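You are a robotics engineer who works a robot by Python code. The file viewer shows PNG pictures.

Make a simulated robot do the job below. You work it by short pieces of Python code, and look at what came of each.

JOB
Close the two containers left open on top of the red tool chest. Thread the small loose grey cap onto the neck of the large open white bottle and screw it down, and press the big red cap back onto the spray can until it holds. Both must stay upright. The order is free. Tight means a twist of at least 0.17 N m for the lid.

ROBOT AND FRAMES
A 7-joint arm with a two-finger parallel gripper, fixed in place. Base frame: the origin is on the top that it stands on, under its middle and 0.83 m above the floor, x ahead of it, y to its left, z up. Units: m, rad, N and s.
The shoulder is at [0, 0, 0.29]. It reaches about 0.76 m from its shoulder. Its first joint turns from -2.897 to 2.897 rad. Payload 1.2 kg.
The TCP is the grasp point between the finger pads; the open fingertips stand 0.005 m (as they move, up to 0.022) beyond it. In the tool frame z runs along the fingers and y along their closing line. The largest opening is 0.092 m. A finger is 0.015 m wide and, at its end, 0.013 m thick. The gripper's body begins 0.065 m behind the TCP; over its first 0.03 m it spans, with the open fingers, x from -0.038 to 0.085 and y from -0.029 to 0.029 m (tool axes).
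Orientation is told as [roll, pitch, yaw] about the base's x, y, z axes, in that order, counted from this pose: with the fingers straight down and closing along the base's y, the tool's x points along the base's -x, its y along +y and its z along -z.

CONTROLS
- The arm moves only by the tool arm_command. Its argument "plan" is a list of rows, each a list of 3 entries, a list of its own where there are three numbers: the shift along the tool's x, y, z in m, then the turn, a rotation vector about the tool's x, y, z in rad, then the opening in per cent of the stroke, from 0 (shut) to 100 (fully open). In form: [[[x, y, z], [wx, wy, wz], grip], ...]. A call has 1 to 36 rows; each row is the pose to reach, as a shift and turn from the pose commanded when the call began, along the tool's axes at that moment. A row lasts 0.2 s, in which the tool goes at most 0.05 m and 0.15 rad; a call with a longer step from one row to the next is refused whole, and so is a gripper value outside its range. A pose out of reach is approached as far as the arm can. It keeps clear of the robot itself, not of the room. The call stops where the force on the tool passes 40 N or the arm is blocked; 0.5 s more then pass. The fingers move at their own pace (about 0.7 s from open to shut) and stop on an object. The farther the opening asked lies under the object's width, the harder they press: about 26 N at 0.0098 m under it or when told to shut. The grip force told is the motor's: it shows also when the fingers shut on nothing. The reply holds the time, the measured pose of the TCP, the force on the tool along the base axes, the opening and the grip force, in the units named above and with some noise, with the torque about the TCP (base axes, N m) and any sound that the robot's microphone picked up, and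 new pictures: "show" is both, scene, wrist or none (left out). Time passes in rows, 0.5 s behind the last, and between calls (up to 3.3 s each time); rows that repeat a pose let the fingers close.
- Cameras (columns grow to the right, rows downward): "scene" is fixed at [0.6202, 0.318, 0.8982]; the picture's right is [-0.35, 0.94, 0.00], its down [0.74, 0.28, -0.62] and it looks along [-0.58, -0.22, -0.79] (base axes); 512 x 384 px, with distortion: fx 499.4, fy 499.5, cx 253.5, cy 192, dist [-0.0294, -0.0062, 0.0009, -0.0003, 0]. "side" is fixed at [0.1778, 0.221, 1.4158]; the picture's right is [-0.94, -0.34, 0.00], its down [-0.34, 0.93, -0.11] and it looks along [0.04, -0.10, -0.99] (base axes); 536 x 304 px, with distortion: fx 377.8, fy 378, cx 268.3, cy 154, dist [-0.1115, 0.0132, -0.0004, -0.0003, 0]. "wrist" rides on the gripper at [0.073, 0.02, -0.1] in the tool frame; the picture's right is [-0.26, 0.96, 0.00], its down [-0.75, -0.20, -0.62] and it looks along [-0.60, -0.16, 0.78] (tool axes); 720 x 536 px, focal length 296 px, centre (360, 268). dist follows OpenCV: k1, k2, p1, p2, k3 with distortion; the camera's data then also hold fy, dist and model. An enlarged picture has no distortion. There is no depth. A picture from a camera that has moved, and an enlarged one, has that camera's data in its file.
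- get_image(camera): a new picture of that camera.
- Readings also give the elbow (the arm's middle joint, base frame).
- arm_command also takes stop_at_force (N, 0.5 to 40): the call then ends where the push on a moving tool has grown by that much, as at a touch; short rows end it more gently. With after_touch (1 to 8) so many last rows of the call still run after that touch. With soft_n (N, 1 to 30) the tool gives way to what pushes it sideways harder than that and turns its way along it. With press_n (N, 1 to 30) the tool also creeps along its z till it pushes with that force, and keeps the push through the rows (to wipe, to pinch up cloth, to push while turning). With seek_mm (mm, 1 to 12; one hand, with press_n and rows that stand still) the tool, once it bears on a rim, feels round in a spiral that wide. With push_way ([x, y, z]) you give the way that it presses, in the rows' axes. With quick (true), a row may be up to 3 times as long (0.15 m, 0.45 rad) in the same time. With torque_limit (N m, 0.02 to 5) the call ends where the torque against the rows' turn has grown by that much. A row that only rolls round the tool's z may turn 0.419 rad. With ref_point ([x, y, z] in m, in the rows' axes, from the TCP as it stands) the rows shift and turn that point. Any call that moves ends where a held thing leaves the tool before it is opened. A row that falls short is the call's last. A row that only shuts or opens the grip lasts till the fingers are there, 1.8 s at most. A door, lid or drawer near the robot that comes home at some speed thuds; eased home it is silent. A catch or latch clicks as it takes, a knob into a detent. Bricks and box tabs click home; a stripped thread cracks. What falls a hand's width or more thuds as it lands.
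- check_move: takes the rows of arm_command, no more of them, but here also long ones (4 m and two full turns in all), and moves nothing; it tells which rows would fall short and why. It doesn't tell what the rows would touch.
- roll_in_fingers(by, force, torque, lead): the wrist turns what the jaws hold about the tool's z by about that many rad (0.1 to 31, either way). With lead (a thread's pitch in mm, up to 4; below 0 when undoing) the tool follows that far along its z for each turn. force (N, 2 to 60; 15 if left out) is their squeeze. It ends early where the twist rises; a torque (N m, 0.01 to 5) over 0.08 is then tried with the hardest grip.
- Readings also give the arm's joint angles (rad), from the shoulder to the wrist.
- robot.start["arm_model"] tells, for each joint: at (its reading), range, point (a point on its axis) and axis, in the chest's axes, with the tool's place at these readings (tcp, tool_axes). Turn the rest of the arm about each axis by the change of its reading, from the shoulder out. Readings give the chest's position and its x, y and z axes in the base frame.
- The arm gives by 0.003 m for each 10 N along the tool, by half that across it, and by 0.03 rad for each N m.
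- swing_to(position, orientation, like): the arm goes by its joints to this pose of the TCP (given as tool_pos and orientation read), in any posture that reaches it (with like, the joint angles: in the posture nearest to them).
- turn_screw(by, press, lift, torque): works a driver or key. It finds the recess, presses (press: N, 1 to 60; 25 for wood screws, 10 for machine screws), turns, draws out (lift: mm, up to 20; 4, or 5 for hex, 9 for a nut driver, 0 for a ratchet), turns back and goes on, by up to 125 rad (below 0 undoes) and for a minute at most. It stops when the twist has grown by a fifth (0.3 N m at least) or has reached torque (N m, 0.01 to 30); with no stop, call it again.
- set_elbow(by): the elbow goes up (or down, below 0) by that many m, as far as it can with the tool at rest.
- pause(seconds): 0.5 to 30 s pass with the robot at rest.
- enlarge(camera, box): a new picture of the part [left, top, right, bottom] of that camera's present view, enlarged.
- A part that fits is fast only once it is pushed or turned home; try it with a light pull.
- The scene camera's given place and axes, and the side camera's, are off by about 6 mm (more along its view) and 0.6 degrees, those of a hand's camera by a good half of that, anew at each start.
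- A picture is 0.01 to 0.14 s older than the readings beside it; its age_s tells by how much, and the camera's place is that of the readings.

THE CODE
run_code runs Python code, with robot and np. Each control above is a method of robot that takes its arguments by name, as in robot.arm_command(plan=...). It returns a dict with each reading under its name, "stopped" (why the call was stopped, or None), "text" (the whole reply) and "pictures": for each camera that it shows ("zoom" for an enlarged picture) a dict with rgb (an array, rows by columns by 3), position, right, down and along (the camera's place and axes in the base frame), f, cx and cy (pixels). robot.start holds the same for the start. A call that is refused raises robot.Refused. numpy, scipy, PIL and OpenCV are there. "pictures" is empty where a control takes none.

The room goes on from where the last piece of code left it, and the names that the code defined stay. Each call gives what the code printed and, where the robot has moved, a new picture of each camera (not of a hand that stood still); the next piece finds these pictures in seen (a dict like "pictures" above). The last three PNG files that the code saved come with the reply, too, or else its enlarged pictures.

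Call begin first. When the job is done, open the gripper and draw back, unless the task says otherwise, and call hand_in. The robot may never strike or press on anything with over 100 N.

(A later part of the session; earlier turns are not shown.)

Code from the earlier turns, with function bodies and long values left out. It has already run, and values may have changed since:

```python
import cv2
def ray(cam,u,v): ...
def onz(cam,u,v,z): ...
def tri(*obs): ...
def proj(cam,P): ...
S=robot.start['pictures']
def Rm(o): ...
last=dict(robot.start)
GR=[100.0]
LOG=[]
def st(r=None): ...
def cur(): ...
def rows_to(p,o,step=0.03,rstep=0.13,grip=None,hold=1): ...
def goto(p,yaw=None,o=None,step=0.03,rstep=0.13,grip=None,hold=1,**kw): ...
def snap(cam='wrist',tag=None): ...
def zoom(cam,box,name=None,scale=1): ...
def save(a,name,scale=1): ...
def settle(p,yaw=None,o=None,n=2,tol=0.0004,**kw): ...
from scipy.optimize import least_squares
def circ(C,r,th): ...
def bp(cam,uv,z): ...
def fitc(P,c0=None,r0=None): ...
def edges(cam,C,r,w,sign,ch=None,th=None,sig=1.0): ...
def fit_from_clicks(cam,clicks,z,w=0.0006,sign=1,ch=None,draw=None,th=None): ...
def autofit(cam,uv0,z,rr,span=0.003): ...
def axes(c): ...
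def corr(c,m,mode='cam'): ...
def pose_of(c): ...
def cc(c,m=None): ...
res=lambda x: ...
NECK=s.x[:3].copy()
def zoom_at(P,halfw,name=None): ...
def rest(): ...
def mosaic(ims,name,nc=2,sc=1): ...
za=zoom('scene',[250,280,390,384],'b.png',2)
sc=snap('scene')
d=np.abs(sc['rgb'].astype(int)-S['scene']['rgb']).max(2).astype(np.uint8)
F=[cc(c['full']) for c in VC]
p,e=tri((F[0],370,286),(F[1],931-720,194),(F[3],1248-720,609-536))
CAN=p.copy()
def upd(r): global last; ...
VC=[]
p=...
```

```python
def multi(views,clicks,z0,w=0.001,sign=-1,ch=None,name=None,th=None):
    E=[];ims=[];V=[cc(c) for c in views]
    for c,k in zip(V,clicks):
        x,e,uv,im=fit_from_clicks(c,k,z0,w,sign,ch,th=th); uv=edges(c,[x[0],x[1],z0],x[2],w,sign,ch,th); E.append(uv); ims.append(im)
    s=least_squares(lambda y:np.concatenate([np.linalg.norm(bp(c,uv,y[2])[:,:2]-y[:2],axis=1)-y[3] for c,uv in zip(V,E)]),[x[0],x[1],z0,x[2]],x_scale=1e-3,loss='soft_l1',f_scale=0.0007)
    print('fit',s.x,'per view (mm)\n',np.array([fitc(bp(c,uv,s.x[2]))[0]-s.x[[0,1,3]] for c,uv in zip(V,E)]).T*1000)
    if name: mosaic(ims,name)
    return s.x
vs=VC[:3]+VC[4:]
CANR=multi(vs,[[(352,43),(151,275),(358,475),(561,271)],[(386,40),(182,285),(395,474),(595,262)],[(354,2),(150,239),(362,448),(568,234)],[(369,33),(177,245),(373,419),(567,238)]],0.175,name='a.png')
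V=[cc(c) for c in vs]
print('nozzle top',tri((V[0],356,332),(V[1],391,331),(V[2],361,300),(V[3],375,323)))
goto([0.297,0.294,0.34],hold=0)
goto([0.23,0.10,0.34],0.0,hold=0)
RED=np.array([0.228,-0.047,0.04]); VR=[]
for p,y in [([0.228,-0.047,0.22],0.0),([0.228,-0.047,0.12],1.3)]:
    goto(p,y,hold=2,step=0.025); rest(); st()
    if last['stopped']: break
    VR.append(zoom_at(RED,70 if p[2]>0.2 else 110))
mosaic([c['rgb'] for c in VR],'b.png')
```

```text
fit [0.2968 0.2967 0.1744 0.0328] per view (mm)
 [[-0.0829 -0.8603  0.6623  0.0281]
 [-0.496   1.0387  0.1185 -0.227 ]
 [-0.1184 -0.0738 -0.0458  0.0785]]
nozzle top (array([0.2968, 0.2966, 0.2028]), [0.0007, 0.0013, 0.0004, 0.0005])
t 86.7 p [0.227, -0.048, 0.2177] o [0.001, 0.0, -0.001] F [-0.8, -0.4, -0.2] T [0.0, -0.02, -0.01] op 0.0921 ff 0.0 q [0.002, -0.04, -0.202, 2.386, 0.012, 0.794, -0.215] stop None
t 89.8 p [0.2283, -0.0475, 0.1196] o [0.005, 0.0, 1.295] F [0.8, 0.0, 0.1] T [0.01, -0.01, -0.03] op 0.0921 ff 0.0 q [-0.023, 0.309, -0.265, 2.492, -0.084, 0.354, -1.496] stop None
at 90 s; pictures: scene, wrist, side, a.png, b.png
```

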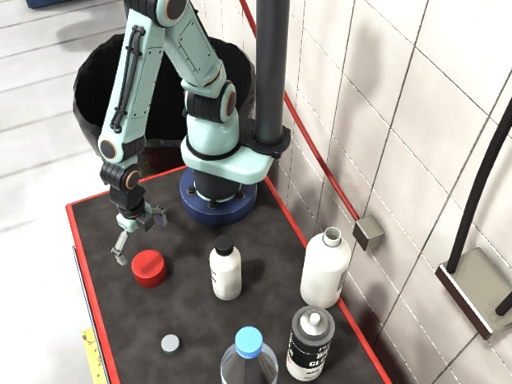

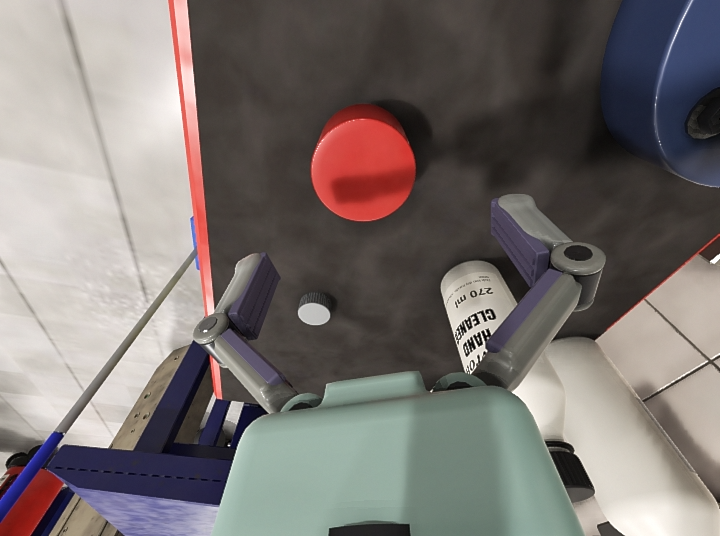

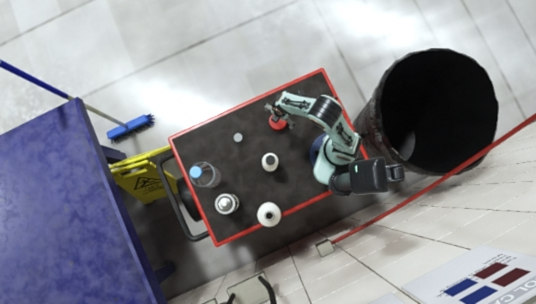

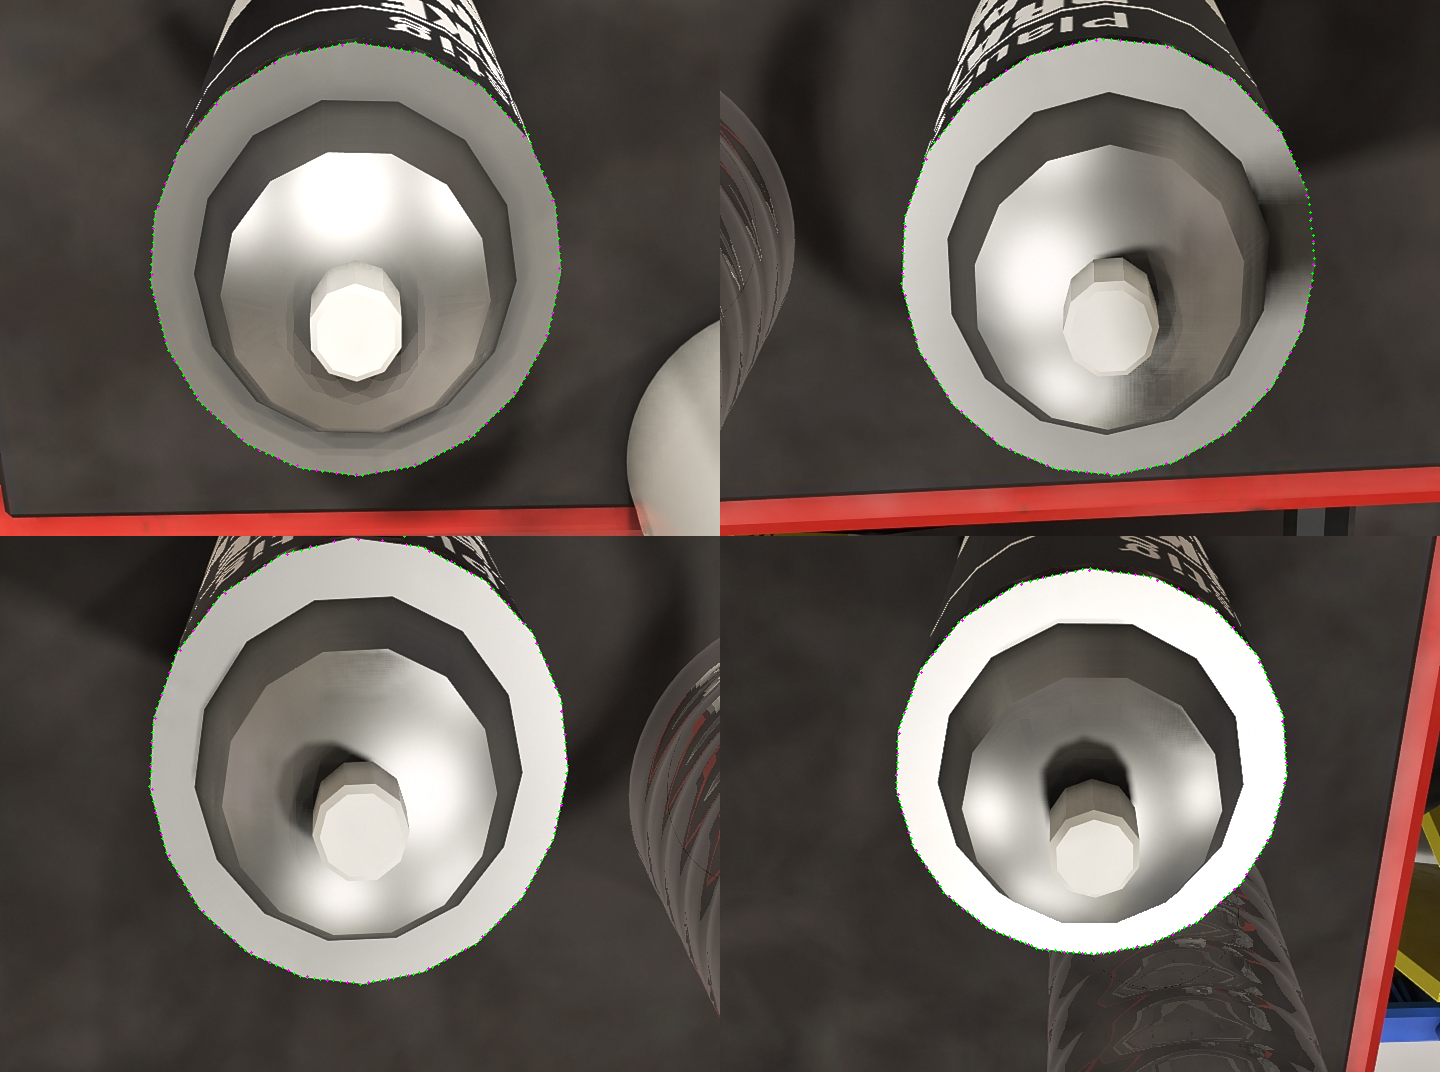

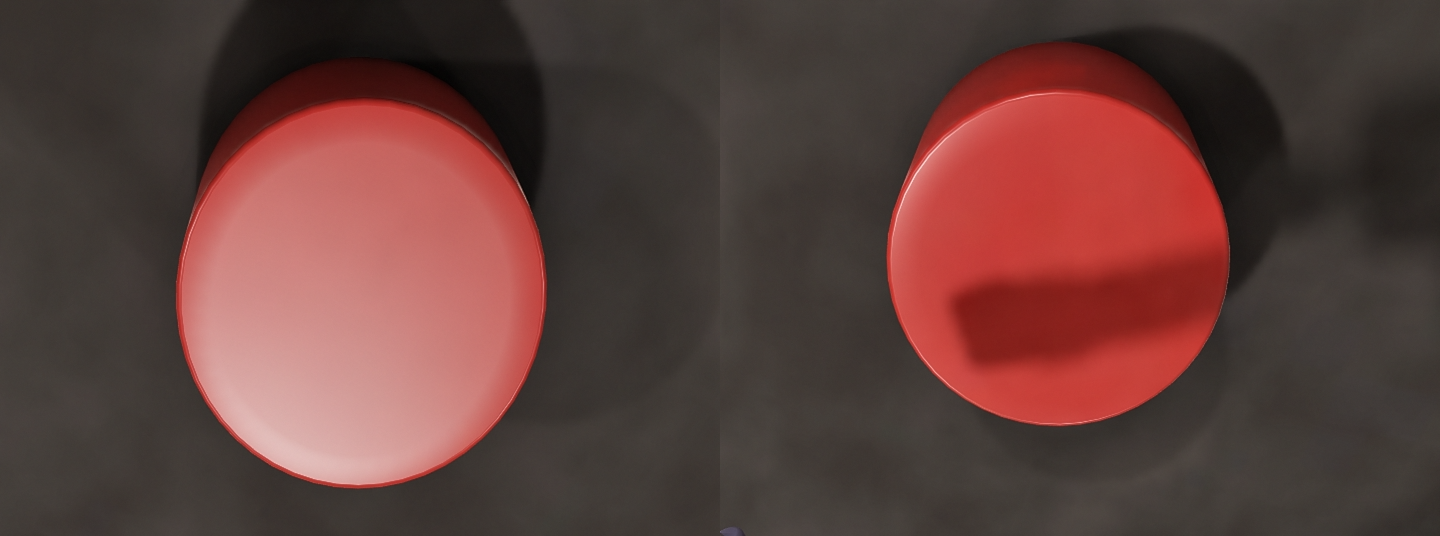

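```python
goto([0.228,-0.047,0.12],2.4,hold=2); rest(); st(); VR.append(zoom_at(RED,110))
RCH=[1,-0.5,-0.5]
def redclicks(c):
    m=(c['rgb'].astype(int)@np.array(RCH))>35; m=cv2.morphologyEx(m.astype(np.uint8),cv2.MORPH_CLOSE,np.ones((5,5)))
    cs,_=cv2.findContours(m,cv2.RETR_EXTERNAL,cv2.CHAIN_APPROX_NONE); k=max(cs,key=len)[:,0].astype(float)+0.5
    return k
K=[redclicks(c) for c in VR]; V=[cc(c) for c in VR]
top=[k[k[:,1]>k[np.argmin(k[:,0]),1]] for k in K]
s=least_squares(lambda y:np.concatenate([np.linalg.norm(bp(c,uv,y[2])[:,:2]-y[:2],axis=1)-y[3] for c,uv in zip(V,top)]),[0.228,-0.047,0.04,0.033],x_scale=1e-3,loss='soft_l1',f_scale=0.0007); print(s.x); REDC=s.x.copy()
print(np.array([fitc(bp(c,uv,s.x[2]))[0]-s.x[[0,1,3]] for c,uv in zip(V,top)]).T*1000)
ims=[]
for c in V:
    im=c['rgb'].copy()
    for z,col in [(s.x[2],(0,255,0)),(0.0,(0,255,255))]:
        for u,v in proj(c,circ([*s.x[:2],z],s.x[3],np.linspace(0,6.283,60))): cv2.circle(im,(int(u),int(v)),1,col,-1)
    ims.append(im)
mosaic(ims,'a.png')
zoom('scene',[115,240,185,295],'b.png',1.5);
```

```text
t 92.7 p [0.2312, -0.0465, 0.1212] o [0.0, -0.001, 2.403] F [0.8, -0.6, 1.1] T [0.0, -0.01, 0.02] op 0.0921 ff 0.0 q [-0.021, 0.3, -0.26, 2.494, -0.08, 0.356, -2.604] stop None
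[ 0.2334 -0.0482  0.0394  0.0327]
[[ 0.8613 -0.771   0.1408]
 [-0.3073  0.4849 -0.0401]
 [-0.2869 -0.0829 -0.1195]]
at 93 s; pictures: scene, wrist, side, a.png, b.png
```

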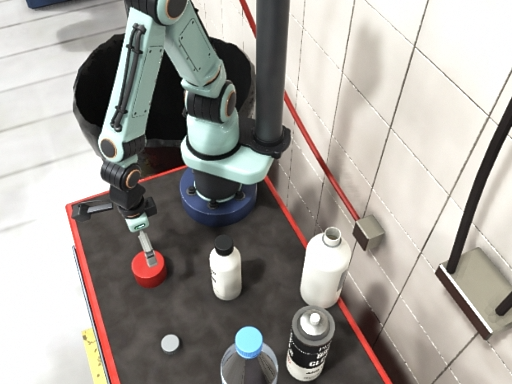

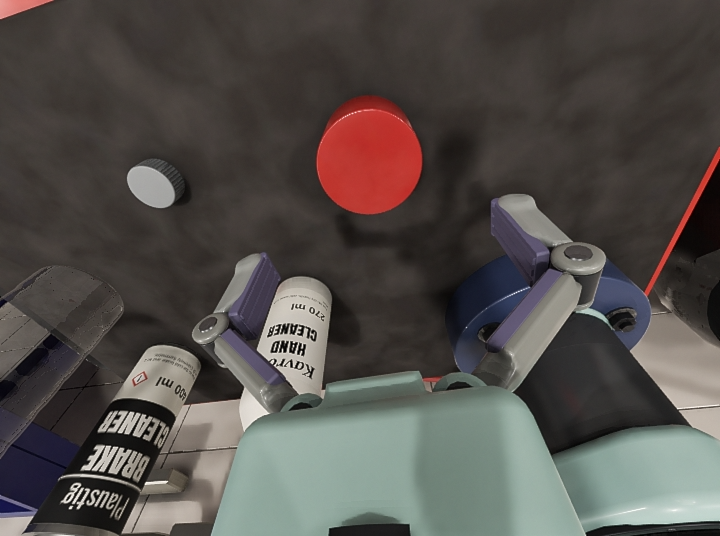

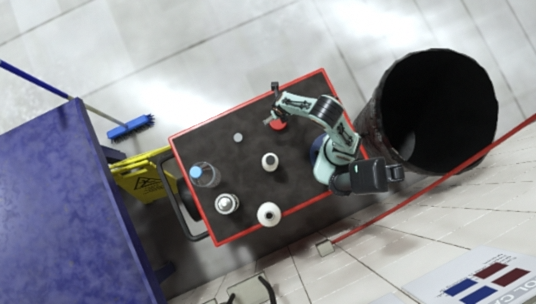

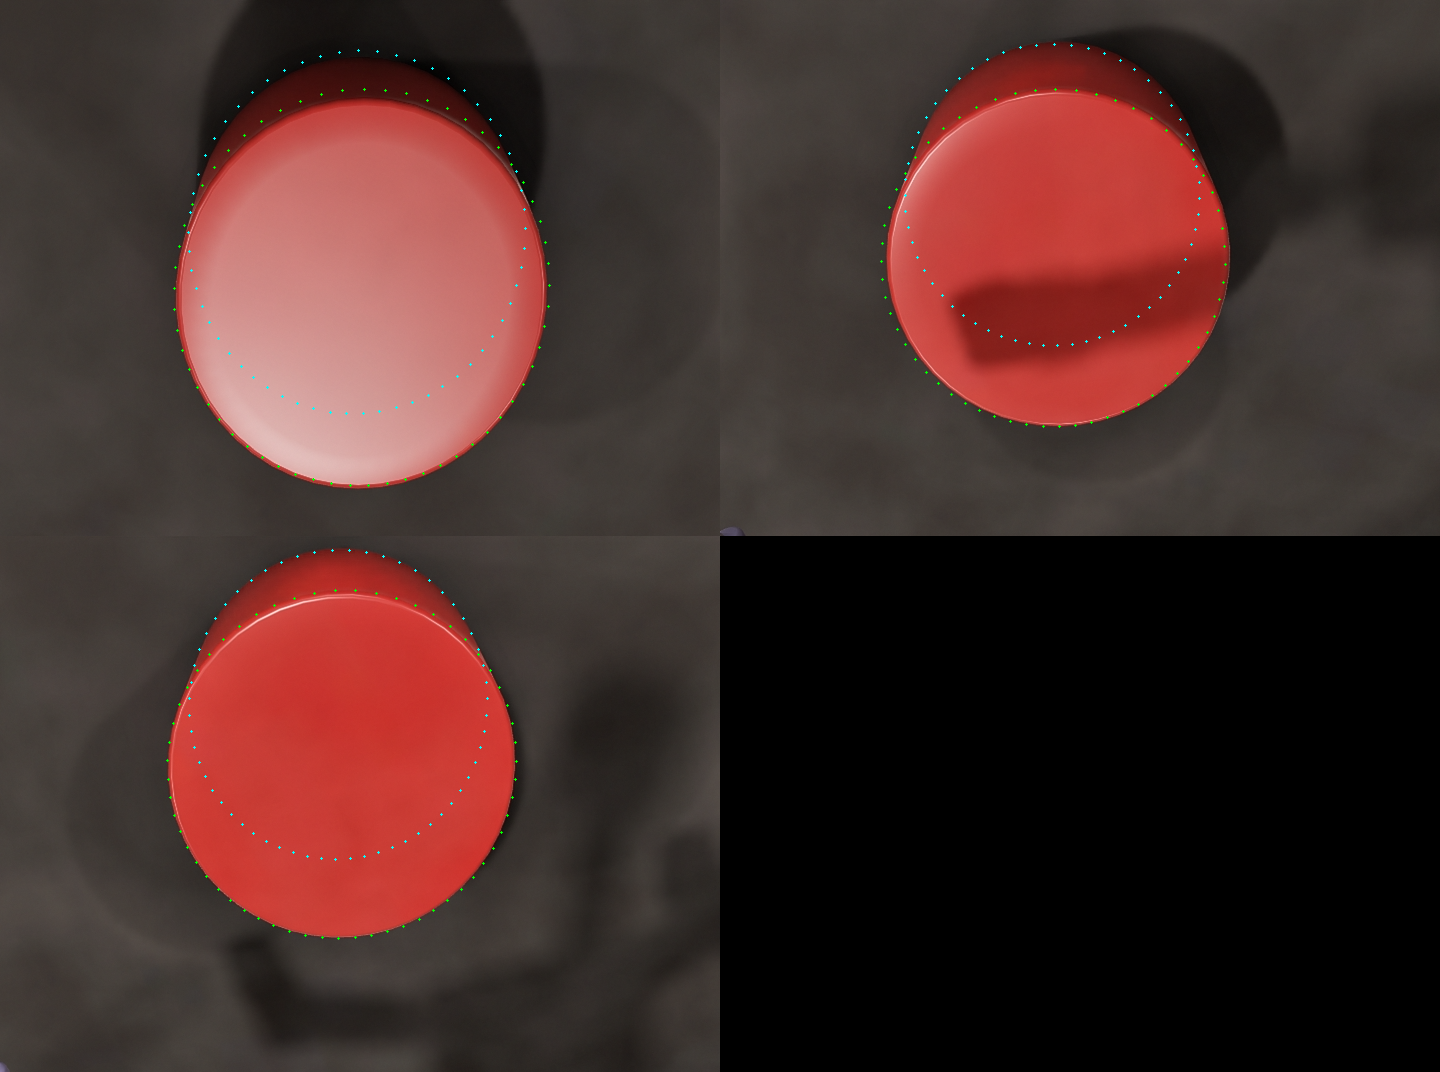

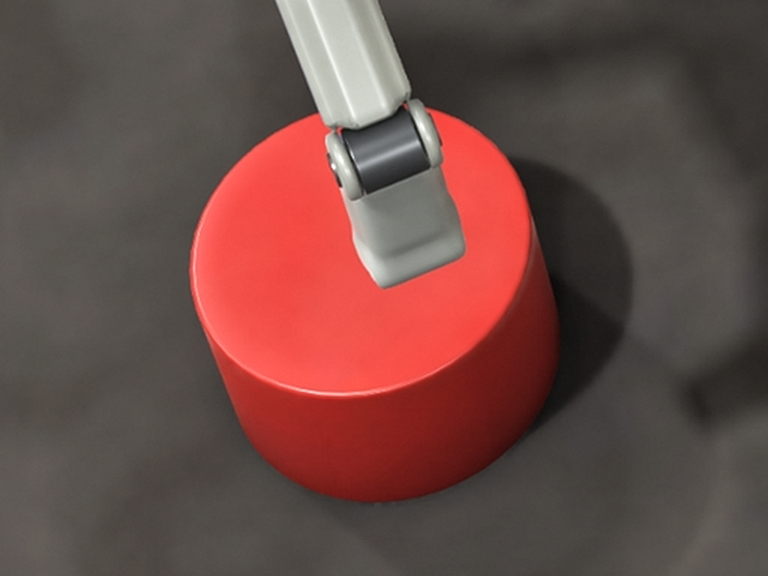

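```python
goto([0.2334,-0.0482,0.075],1.3,hold=2); st()
rows=rows_to([0.2334,-0.0482,0.032],[0,0,1.3],step=0.005,hold=2); print(robot.check_move(plan=rows)['text'])
goto([0.2334,-0.0482,0.032],1.3,step=0.005,hold=2,stop_at_force=6); rest(); st()
def redfit(c,z,r=None):
    k=redclicks(c); top=k[k[:,1]>k[np.argmin(k[:,0]),1]]; return fitc(bp(cc(c),top,z))
c=zoom_at([0.2334,-0.0482,0.04],150,'a.png'); x,f=redfit(c,0.0394); print(x,np.median(abs(f)),pose_of(c)[0])
```

```text
t 94.9 p [0.2323, -0.0484, 0.074] o [0.001, 0.0, 1.299] F [-0.4, 0.0, 0.8] T [-0.01, 0.01, 0.03] op 0.0921 ff 0.1 q [0.012, 0.503, -0.237, 2.487, -0.115, 0.162, -1.501] stop None
every row is in reach
t 97.8 p [0.2325, -0.0471, 0.0318] o [0.001, 0.0, 1.301] F [0.0, 0.1, -0.1] T [0.01, -0.02, 0.0] op 0.0921 ff 0.0 q [0.03, 0.689, -0.216, 2.457, -0.136, 0.007, -1.496] stop None
[ 0.2346 -0.0468  0.0329] 8.203160016512917e-05 [ 0.2322 -0.0469  0.0315]
at 98 s; pictures: scene, wrist, side, a.png
```

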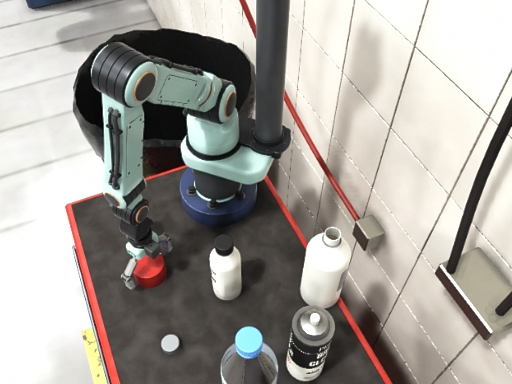

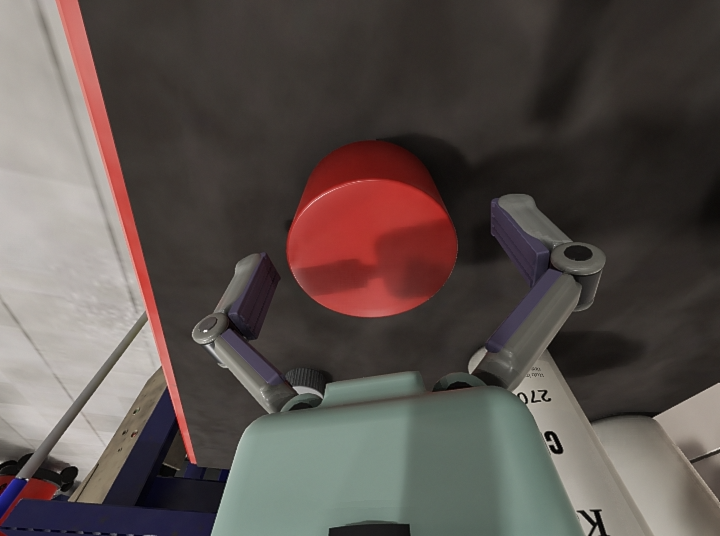

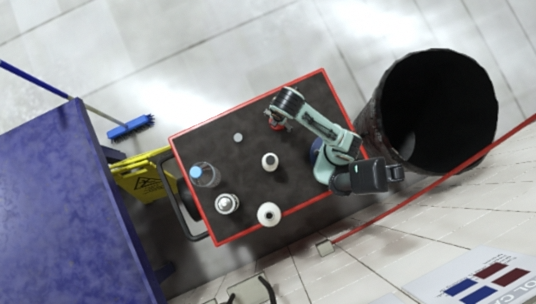

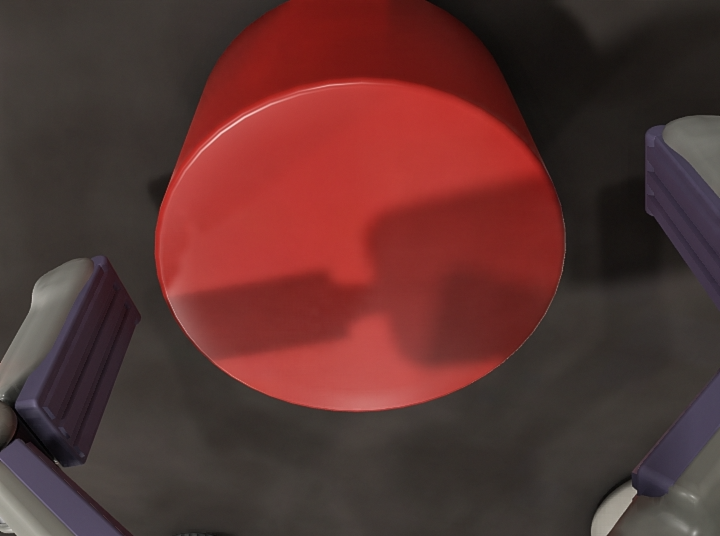

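```python
Z3v=[0,0,0]
def grip(seq,**kw):
    GR[0]=seq[-1]
    return upd(robot.arm_command(plan=[[Z3v,Z3v,float(g)] for g in seq],**kw))
def shift(d,n=1,hold=2,**kw):
    R=cur()[1]; d=R.T@np.array(d,float)
    rows=[[(d*k/n).tolist(),Z3v,GR[0]] for k in range(1,n+1)]; rows+=[rows[-1]]*hold
    r=upd(robot.arm_command(plan=rows,**kw))
    if r['stopped']: print('STOPPED',r['stopped'])
    return r
shift([0.0018,0.0,0]); st()
grip([88,80,75,70,65,55,40,0,0,0]); st()
c0=zoom_at([0.2334,-0.0482,0.035],170); x,f=redfit(c0,0.0394); p,R=pose_of(c0); print(x,np.median(abs(f)),p,'in tool',R.T@([x[0],x[1],0.0394]-p))
shift([0,0,0.06],n=5); rest(); st()
c1=zoom_at(cur()[0],170); mosaic([c0['rgb'],c1['rgb']],'a.png')
```

```text
t 98.6 p [0.2347, -0.048, 0.032] o [0.0, 0.0, 1.302] F [0.0, 0.4, 0.7] T [-0.01, -0.01, -0.01] op 0.0921 ff 0.0 q [0.026, 0.689, -0.215, 2.452, -0.134, 0.012, -1.492] stop None
t 101.1 p [0.2347, -0.048, 0.0322] o [0.0, 0.0, 1.302] F [0.2, 0.2, 0.8] T [0.0, 0.03, 0.02] op 0.0647 ff 25.4 q [0.026, 0.689, -0.215, 2.45, -0.134, 0.014, -1.492] stop None
[ 0.2349 -0.0472  0.0331] 8.158013898633756e-05 [ 0.2342 -0.0473  0.0323] in tool [-0.0003 -0.0006 -0.0071]
t 103.1 p [0.2322, -0.0479, 0.091] o [0.0, 0.0, 1.302] F [-1.1, -0.9, -0.5] T [-0.01, -0.01, 0.01] op 0.0647 ff 25.8 q [0.007, 0.431, -0.239, 2.487, -0.101, 0.234, -1.503] stop None
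at 103 s; pictures: scene, wrist, side, a.png
```

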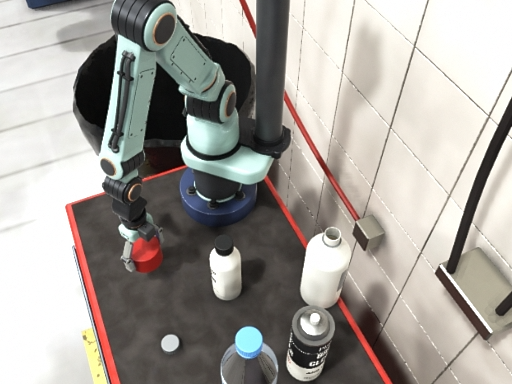

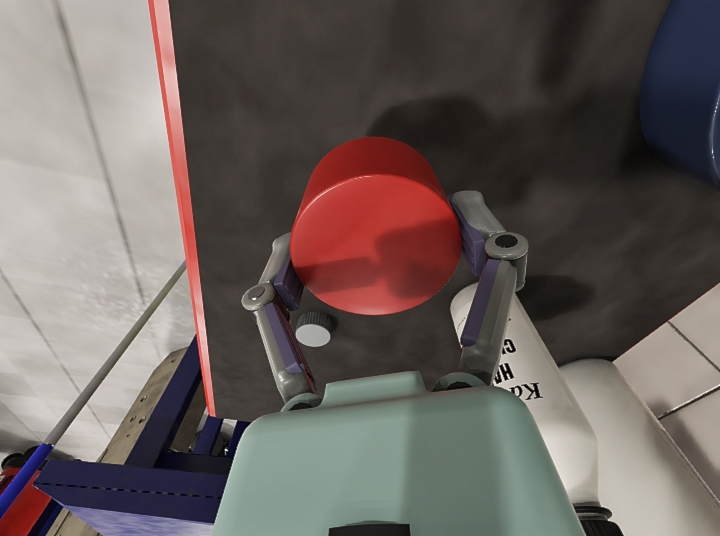

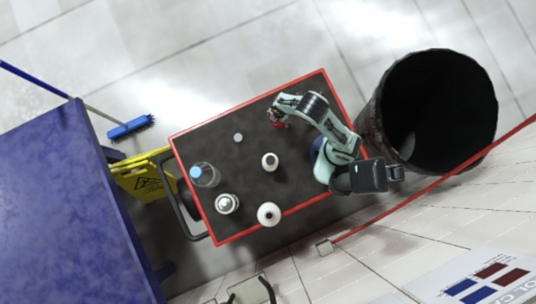

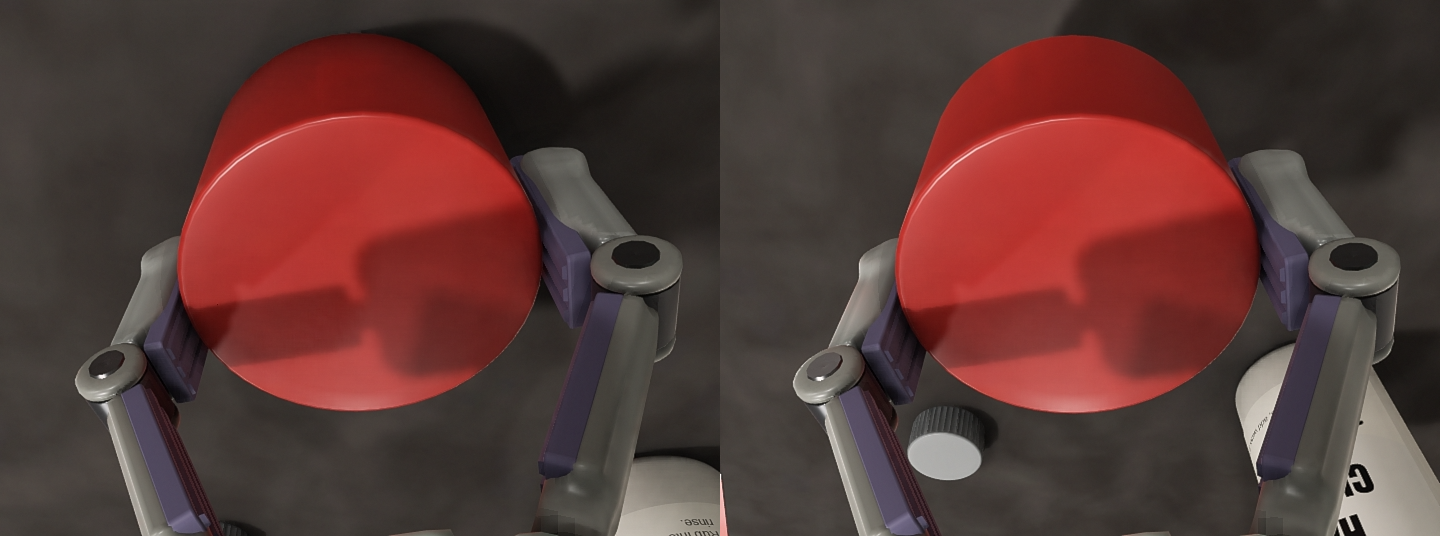

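```python
goto([0.24,-0.048,0.33],1.0,hold=0)
goto([0.2968,0.2967,0.33],-0.55,hold=2); rest(); st()
c=zoom_at(CANR[:3],90); 
def overlay(c,circles):
    im=c['rgb'].copy(); v=cc(c)
    for C,r,col in circles:
        for u,w in proj(v,circ(C,r,np.linspace(0,6.283,72))): cv2.circle(im,(int(u),int(w)),1,col,-1)
    return im
save(overlay(c,[(CANR[:3],CANR[3],(0,255,0))]),'a.png')
```

```text
t 108.8 p [0.2966, 0.2932, 0.3278] o [0.003, 0.002, -0.55] F [0.3, -0.4, -0.2] T [-0.02, -0.02, 0.05] op 0.0647 ff 25.5 q [-0.716, 0.429, 0.157, 1.321, 0.337, 1.382, 1.077] stop None
at 109 s; pictures: scene, wrist, side, a.png
```

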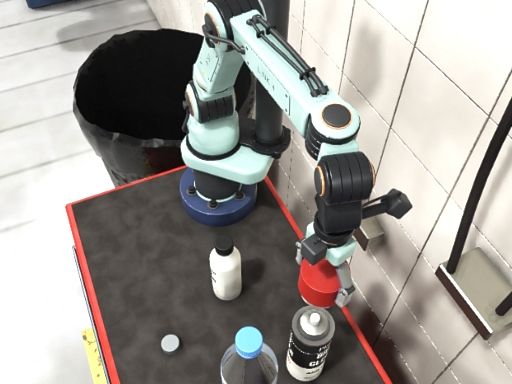

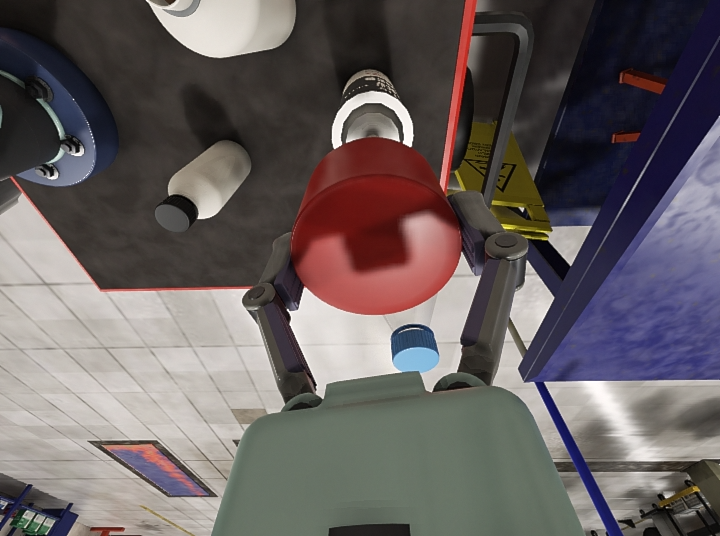

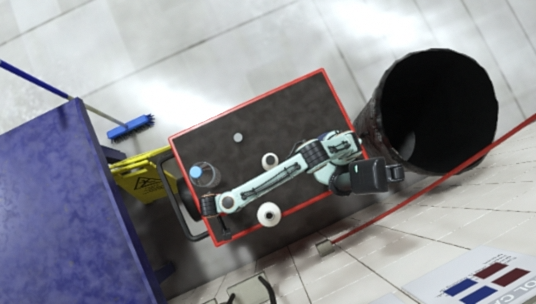

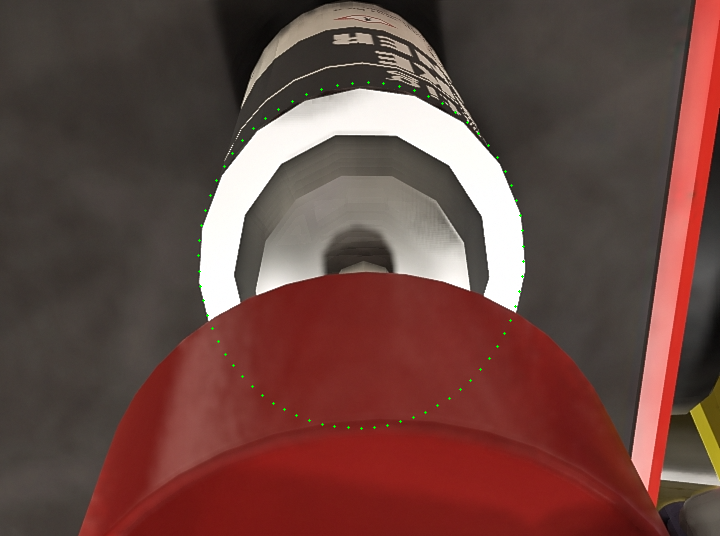

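```python
def fitfixed(P,c0,r):
    s=least_squares(lambda x:np.linalg.norm(P[:,:2]-x,axis=1)-r,c0[:2],loss='cauchy',f_scale=0.0003,x_scale=1e-3); return s.x,s.fun
def can_off(half,name='a.png'):
    c=zoom_at(CANR[:3],100); v=cc(c); a=np.arctan2(*(v['position']-CANR[:3])[[1,0]]); th=a+np.linspace(-half,half,70)
    x=CANR[:2]
    for w in (0.003,0.001):
        uv=edges(v,[*x,CANR[2]],CANR[3],w,-1,[0,0.5,0.5],th); x,f=fitfixed(bp(v,uv,CANR[2]),x,CANR[3])
    im=overlay(c,[([*x,CANR[2]],CANR[3],(0,255,0))])
    for u,w in uv: cv2.circle(im,(int(u),int(w)),1,(0,0,255),-1)
    save(im,name); p,R=v['tp'],v['tR']
    capb=p+R@np.array([-0.0003,-0.0003,0.032])
    print('can',x,'res',np.median(abs(f)),'cap bottom',capb,'offset mm',(x-capb[:2])*1000)
    return x-capb[:2]
goto([0.2968,0.2967,0.25],-0.55,step=0.012,hold=2,stop_at_force=5); rest(); st()
off=can_off(0.8)
```

```text
t 112.9 p [0.2969, 0.2978, 0.2519] o [0.004, 0.004, -0.548] F [0.0, 0.1, 0.3] T [-0.03, 0.01, 0.01] op 0.0647 ff 25.6 q [-0.632, 0.501, 0.272, 1.504, 0.3, 1.131, 1.148] stop None
can [0.2965 0.2981] res 0.0001802933195345635 cap bottom [0.2972 0.2983 0.2198] offset mm [-0.695  -0.2979]
at 113 s; pictures: scene, wrist, side, a.png
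```

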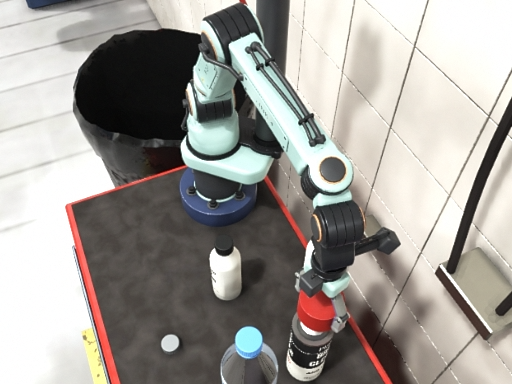

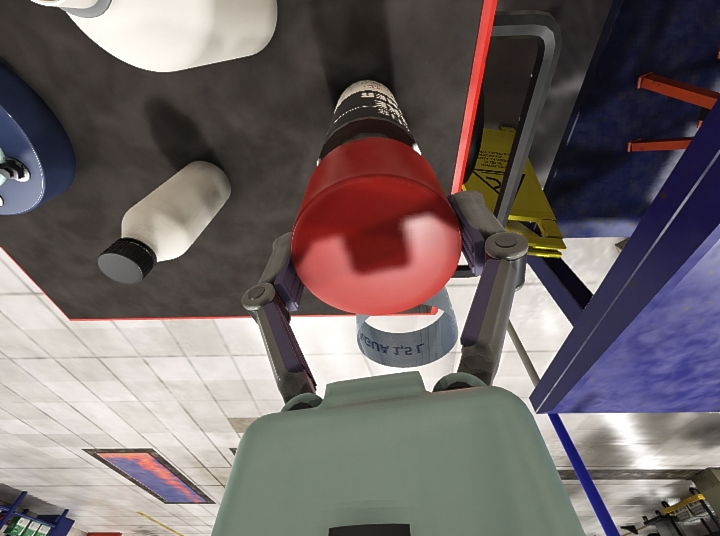

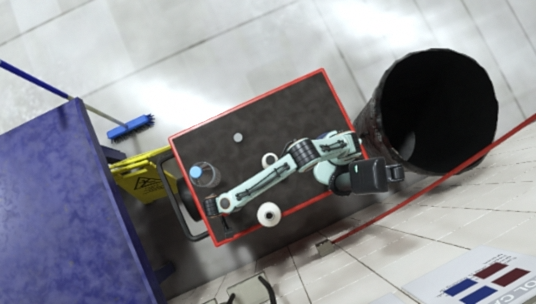

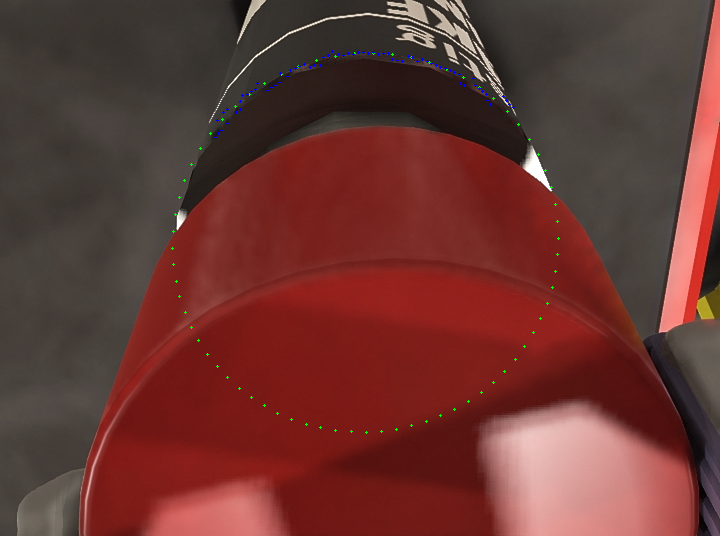

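```python
goto([0.2969,0.2969,0.218],-0.55,step=0.004,hold=2,stop_at_force=4); rest(); st()
c=zoom_at(CANR[:3],110); print(pose_of(c)[0])
im=overlay(c,[(CANR[:3],CANR[3],(0,255,0))]); im=(255*(im/255.)**0.6).astype(np.uint8); save(im,'a.png')
zoom('scene',[275,285,355,345],'b.png',2);
```

```text
t 115.8 p [0.2966, 0.2955, 0.2174] o [-0.01, 0.002, -0.549] F [0.1, 1.0, -0.2] T [0.0, 0.02, 0.02] op 0.0647 ff 25.2 q [-0.621, 0.546, 0.284, 1.567, 0.291, 1.037, 1.166] stop None
[0.2959 0.2962 0.217 ]
at 116 s; pictures: scene, wrist, side, a.png, b.png
```

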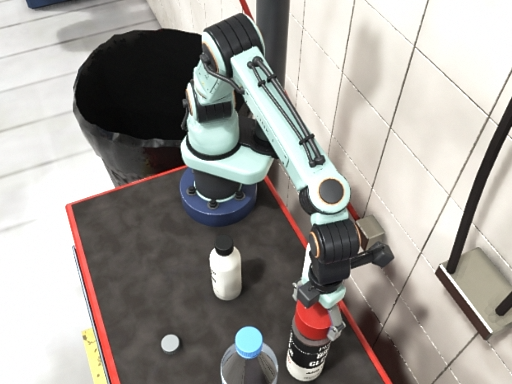

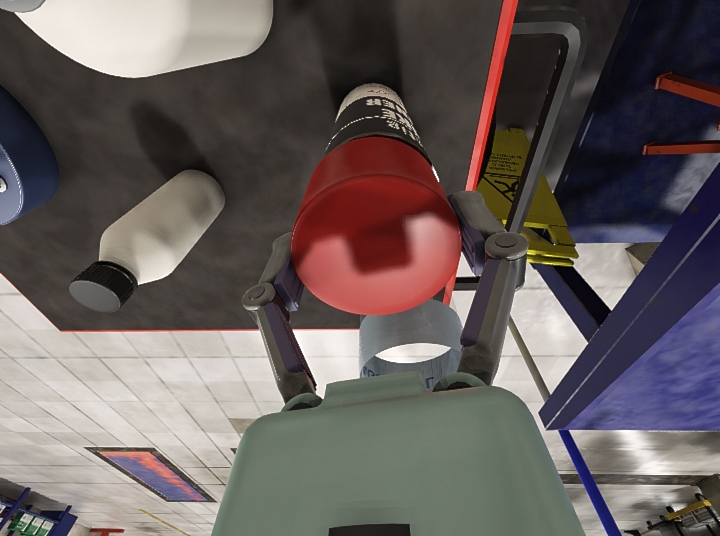

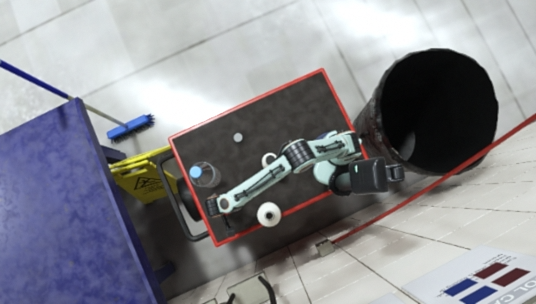

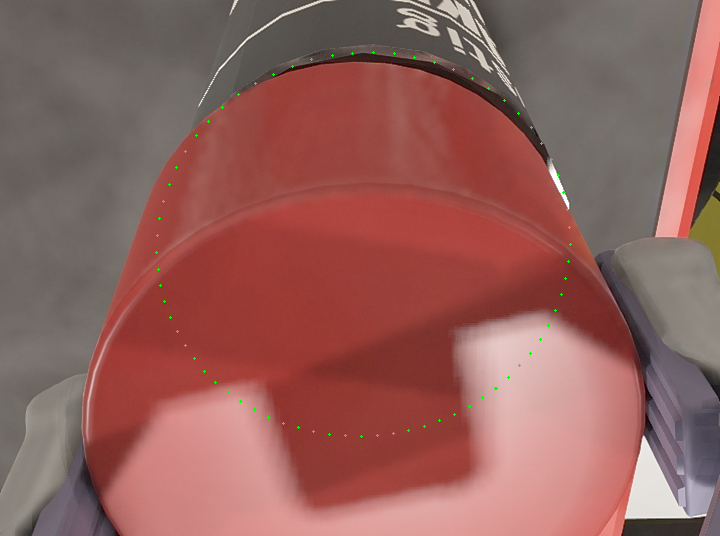

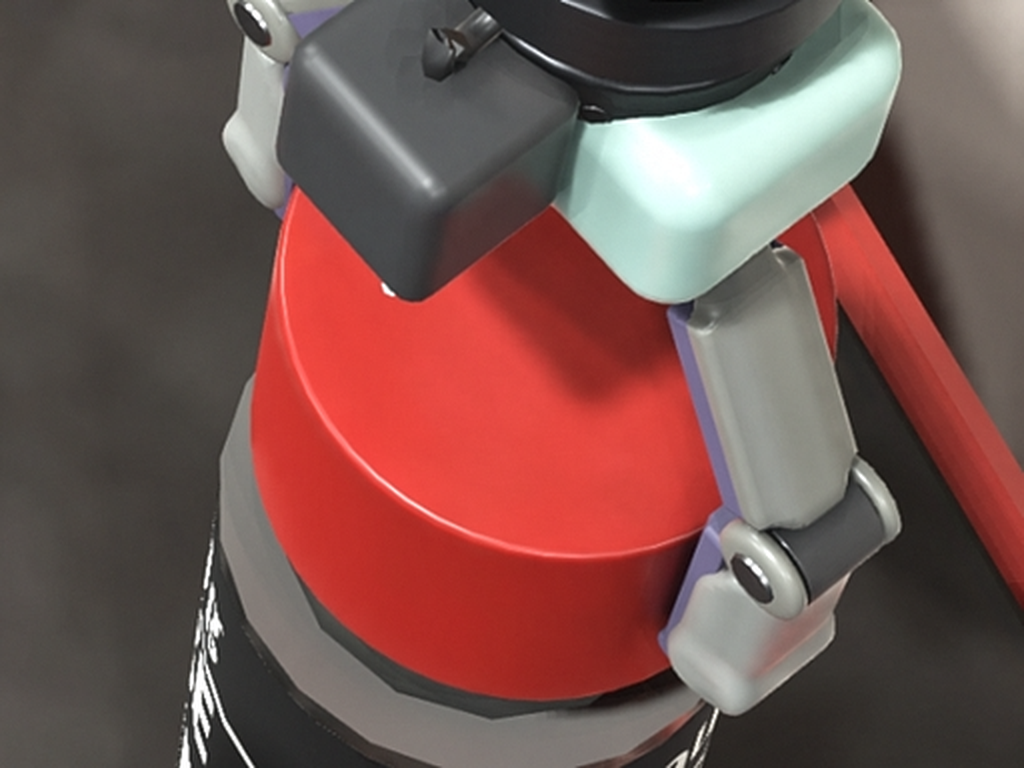

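```python
goto([0.2971,0.2963,0.214],o=[-0.003,0.001,-0.55],step=0.002,hold=2,stop_at_force=4); rest(); st()
c=zoom_at(CANR[:3],110); print(pose_of(c)[0])
r=shift([0,0,-0.012],n=12,hold=1,stop_at_force=4); st(); rest(); st()
c2=zoom_at(CANR[:3],110); print(pose_of(c2)[0])
gam=lambda im:(255*(im/255.)**0.6).astype(np.uint8)
mosaic([gam(overlay(k,[(CANR[:3],CANR[3],(0,255,0))])) for k in (c,c2)],'a.png')
zoom('scene',[275,285,355,345],'b.png',2);
```

```text
t 117.3 p [0.2966, 0.2955, 0.2157] o [-0.002, -0.003, -0.558] F [0.1, -0.7, -0.1] T [-0.02, 0.01, -0.01] op 0.0647 ff 25.0 q [-0.621, 0.546, 0.286, 1.574, 0.295, 1.021, 1.173] stop None
[0.2964 0.2967 0.216 ]
  >> stopped in row 13: the force on the tool changed by as much as was asked; the commanded pose now lies on the row's line, as far along as the tool got
STOPPED stopped in row 13: the force on the tool changed by as much as was asked; the commanded pose now lies on the row's line, as far along as the tool got
t 120.5 p [0.2975, 0.2989, 0.2037] o [-0.002, -0.003, -0.558] F [0.3, -0.5, 0.9] T [0.0, 0.01, -0.01] op 0.0647 ff 25.3 q [-0.651, 0.562, 0.239, 1.587, 0.241, 0.993, 1.21] stop stopped in row 13: the force on the tool changed by as much as was asked; the commanded pose now lies on the row's line, as far along as the tool got
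t 121.0 p [0.2975, 0.2989, 0.2037] o [-0.002, -0.003, -0.558] F [-0.1, 0.1, -0.1] T [0.01, -0.01, 0.01] op 0.0647 ff 25.6 q [-0.651, 0.564, 0.239, 1.587, 0.241, 0.993, 1.208] stop None
[0.2964 0.2989 0.2044]
at 121 s; pictures: scene, wrist, side, a.png, b.png
```

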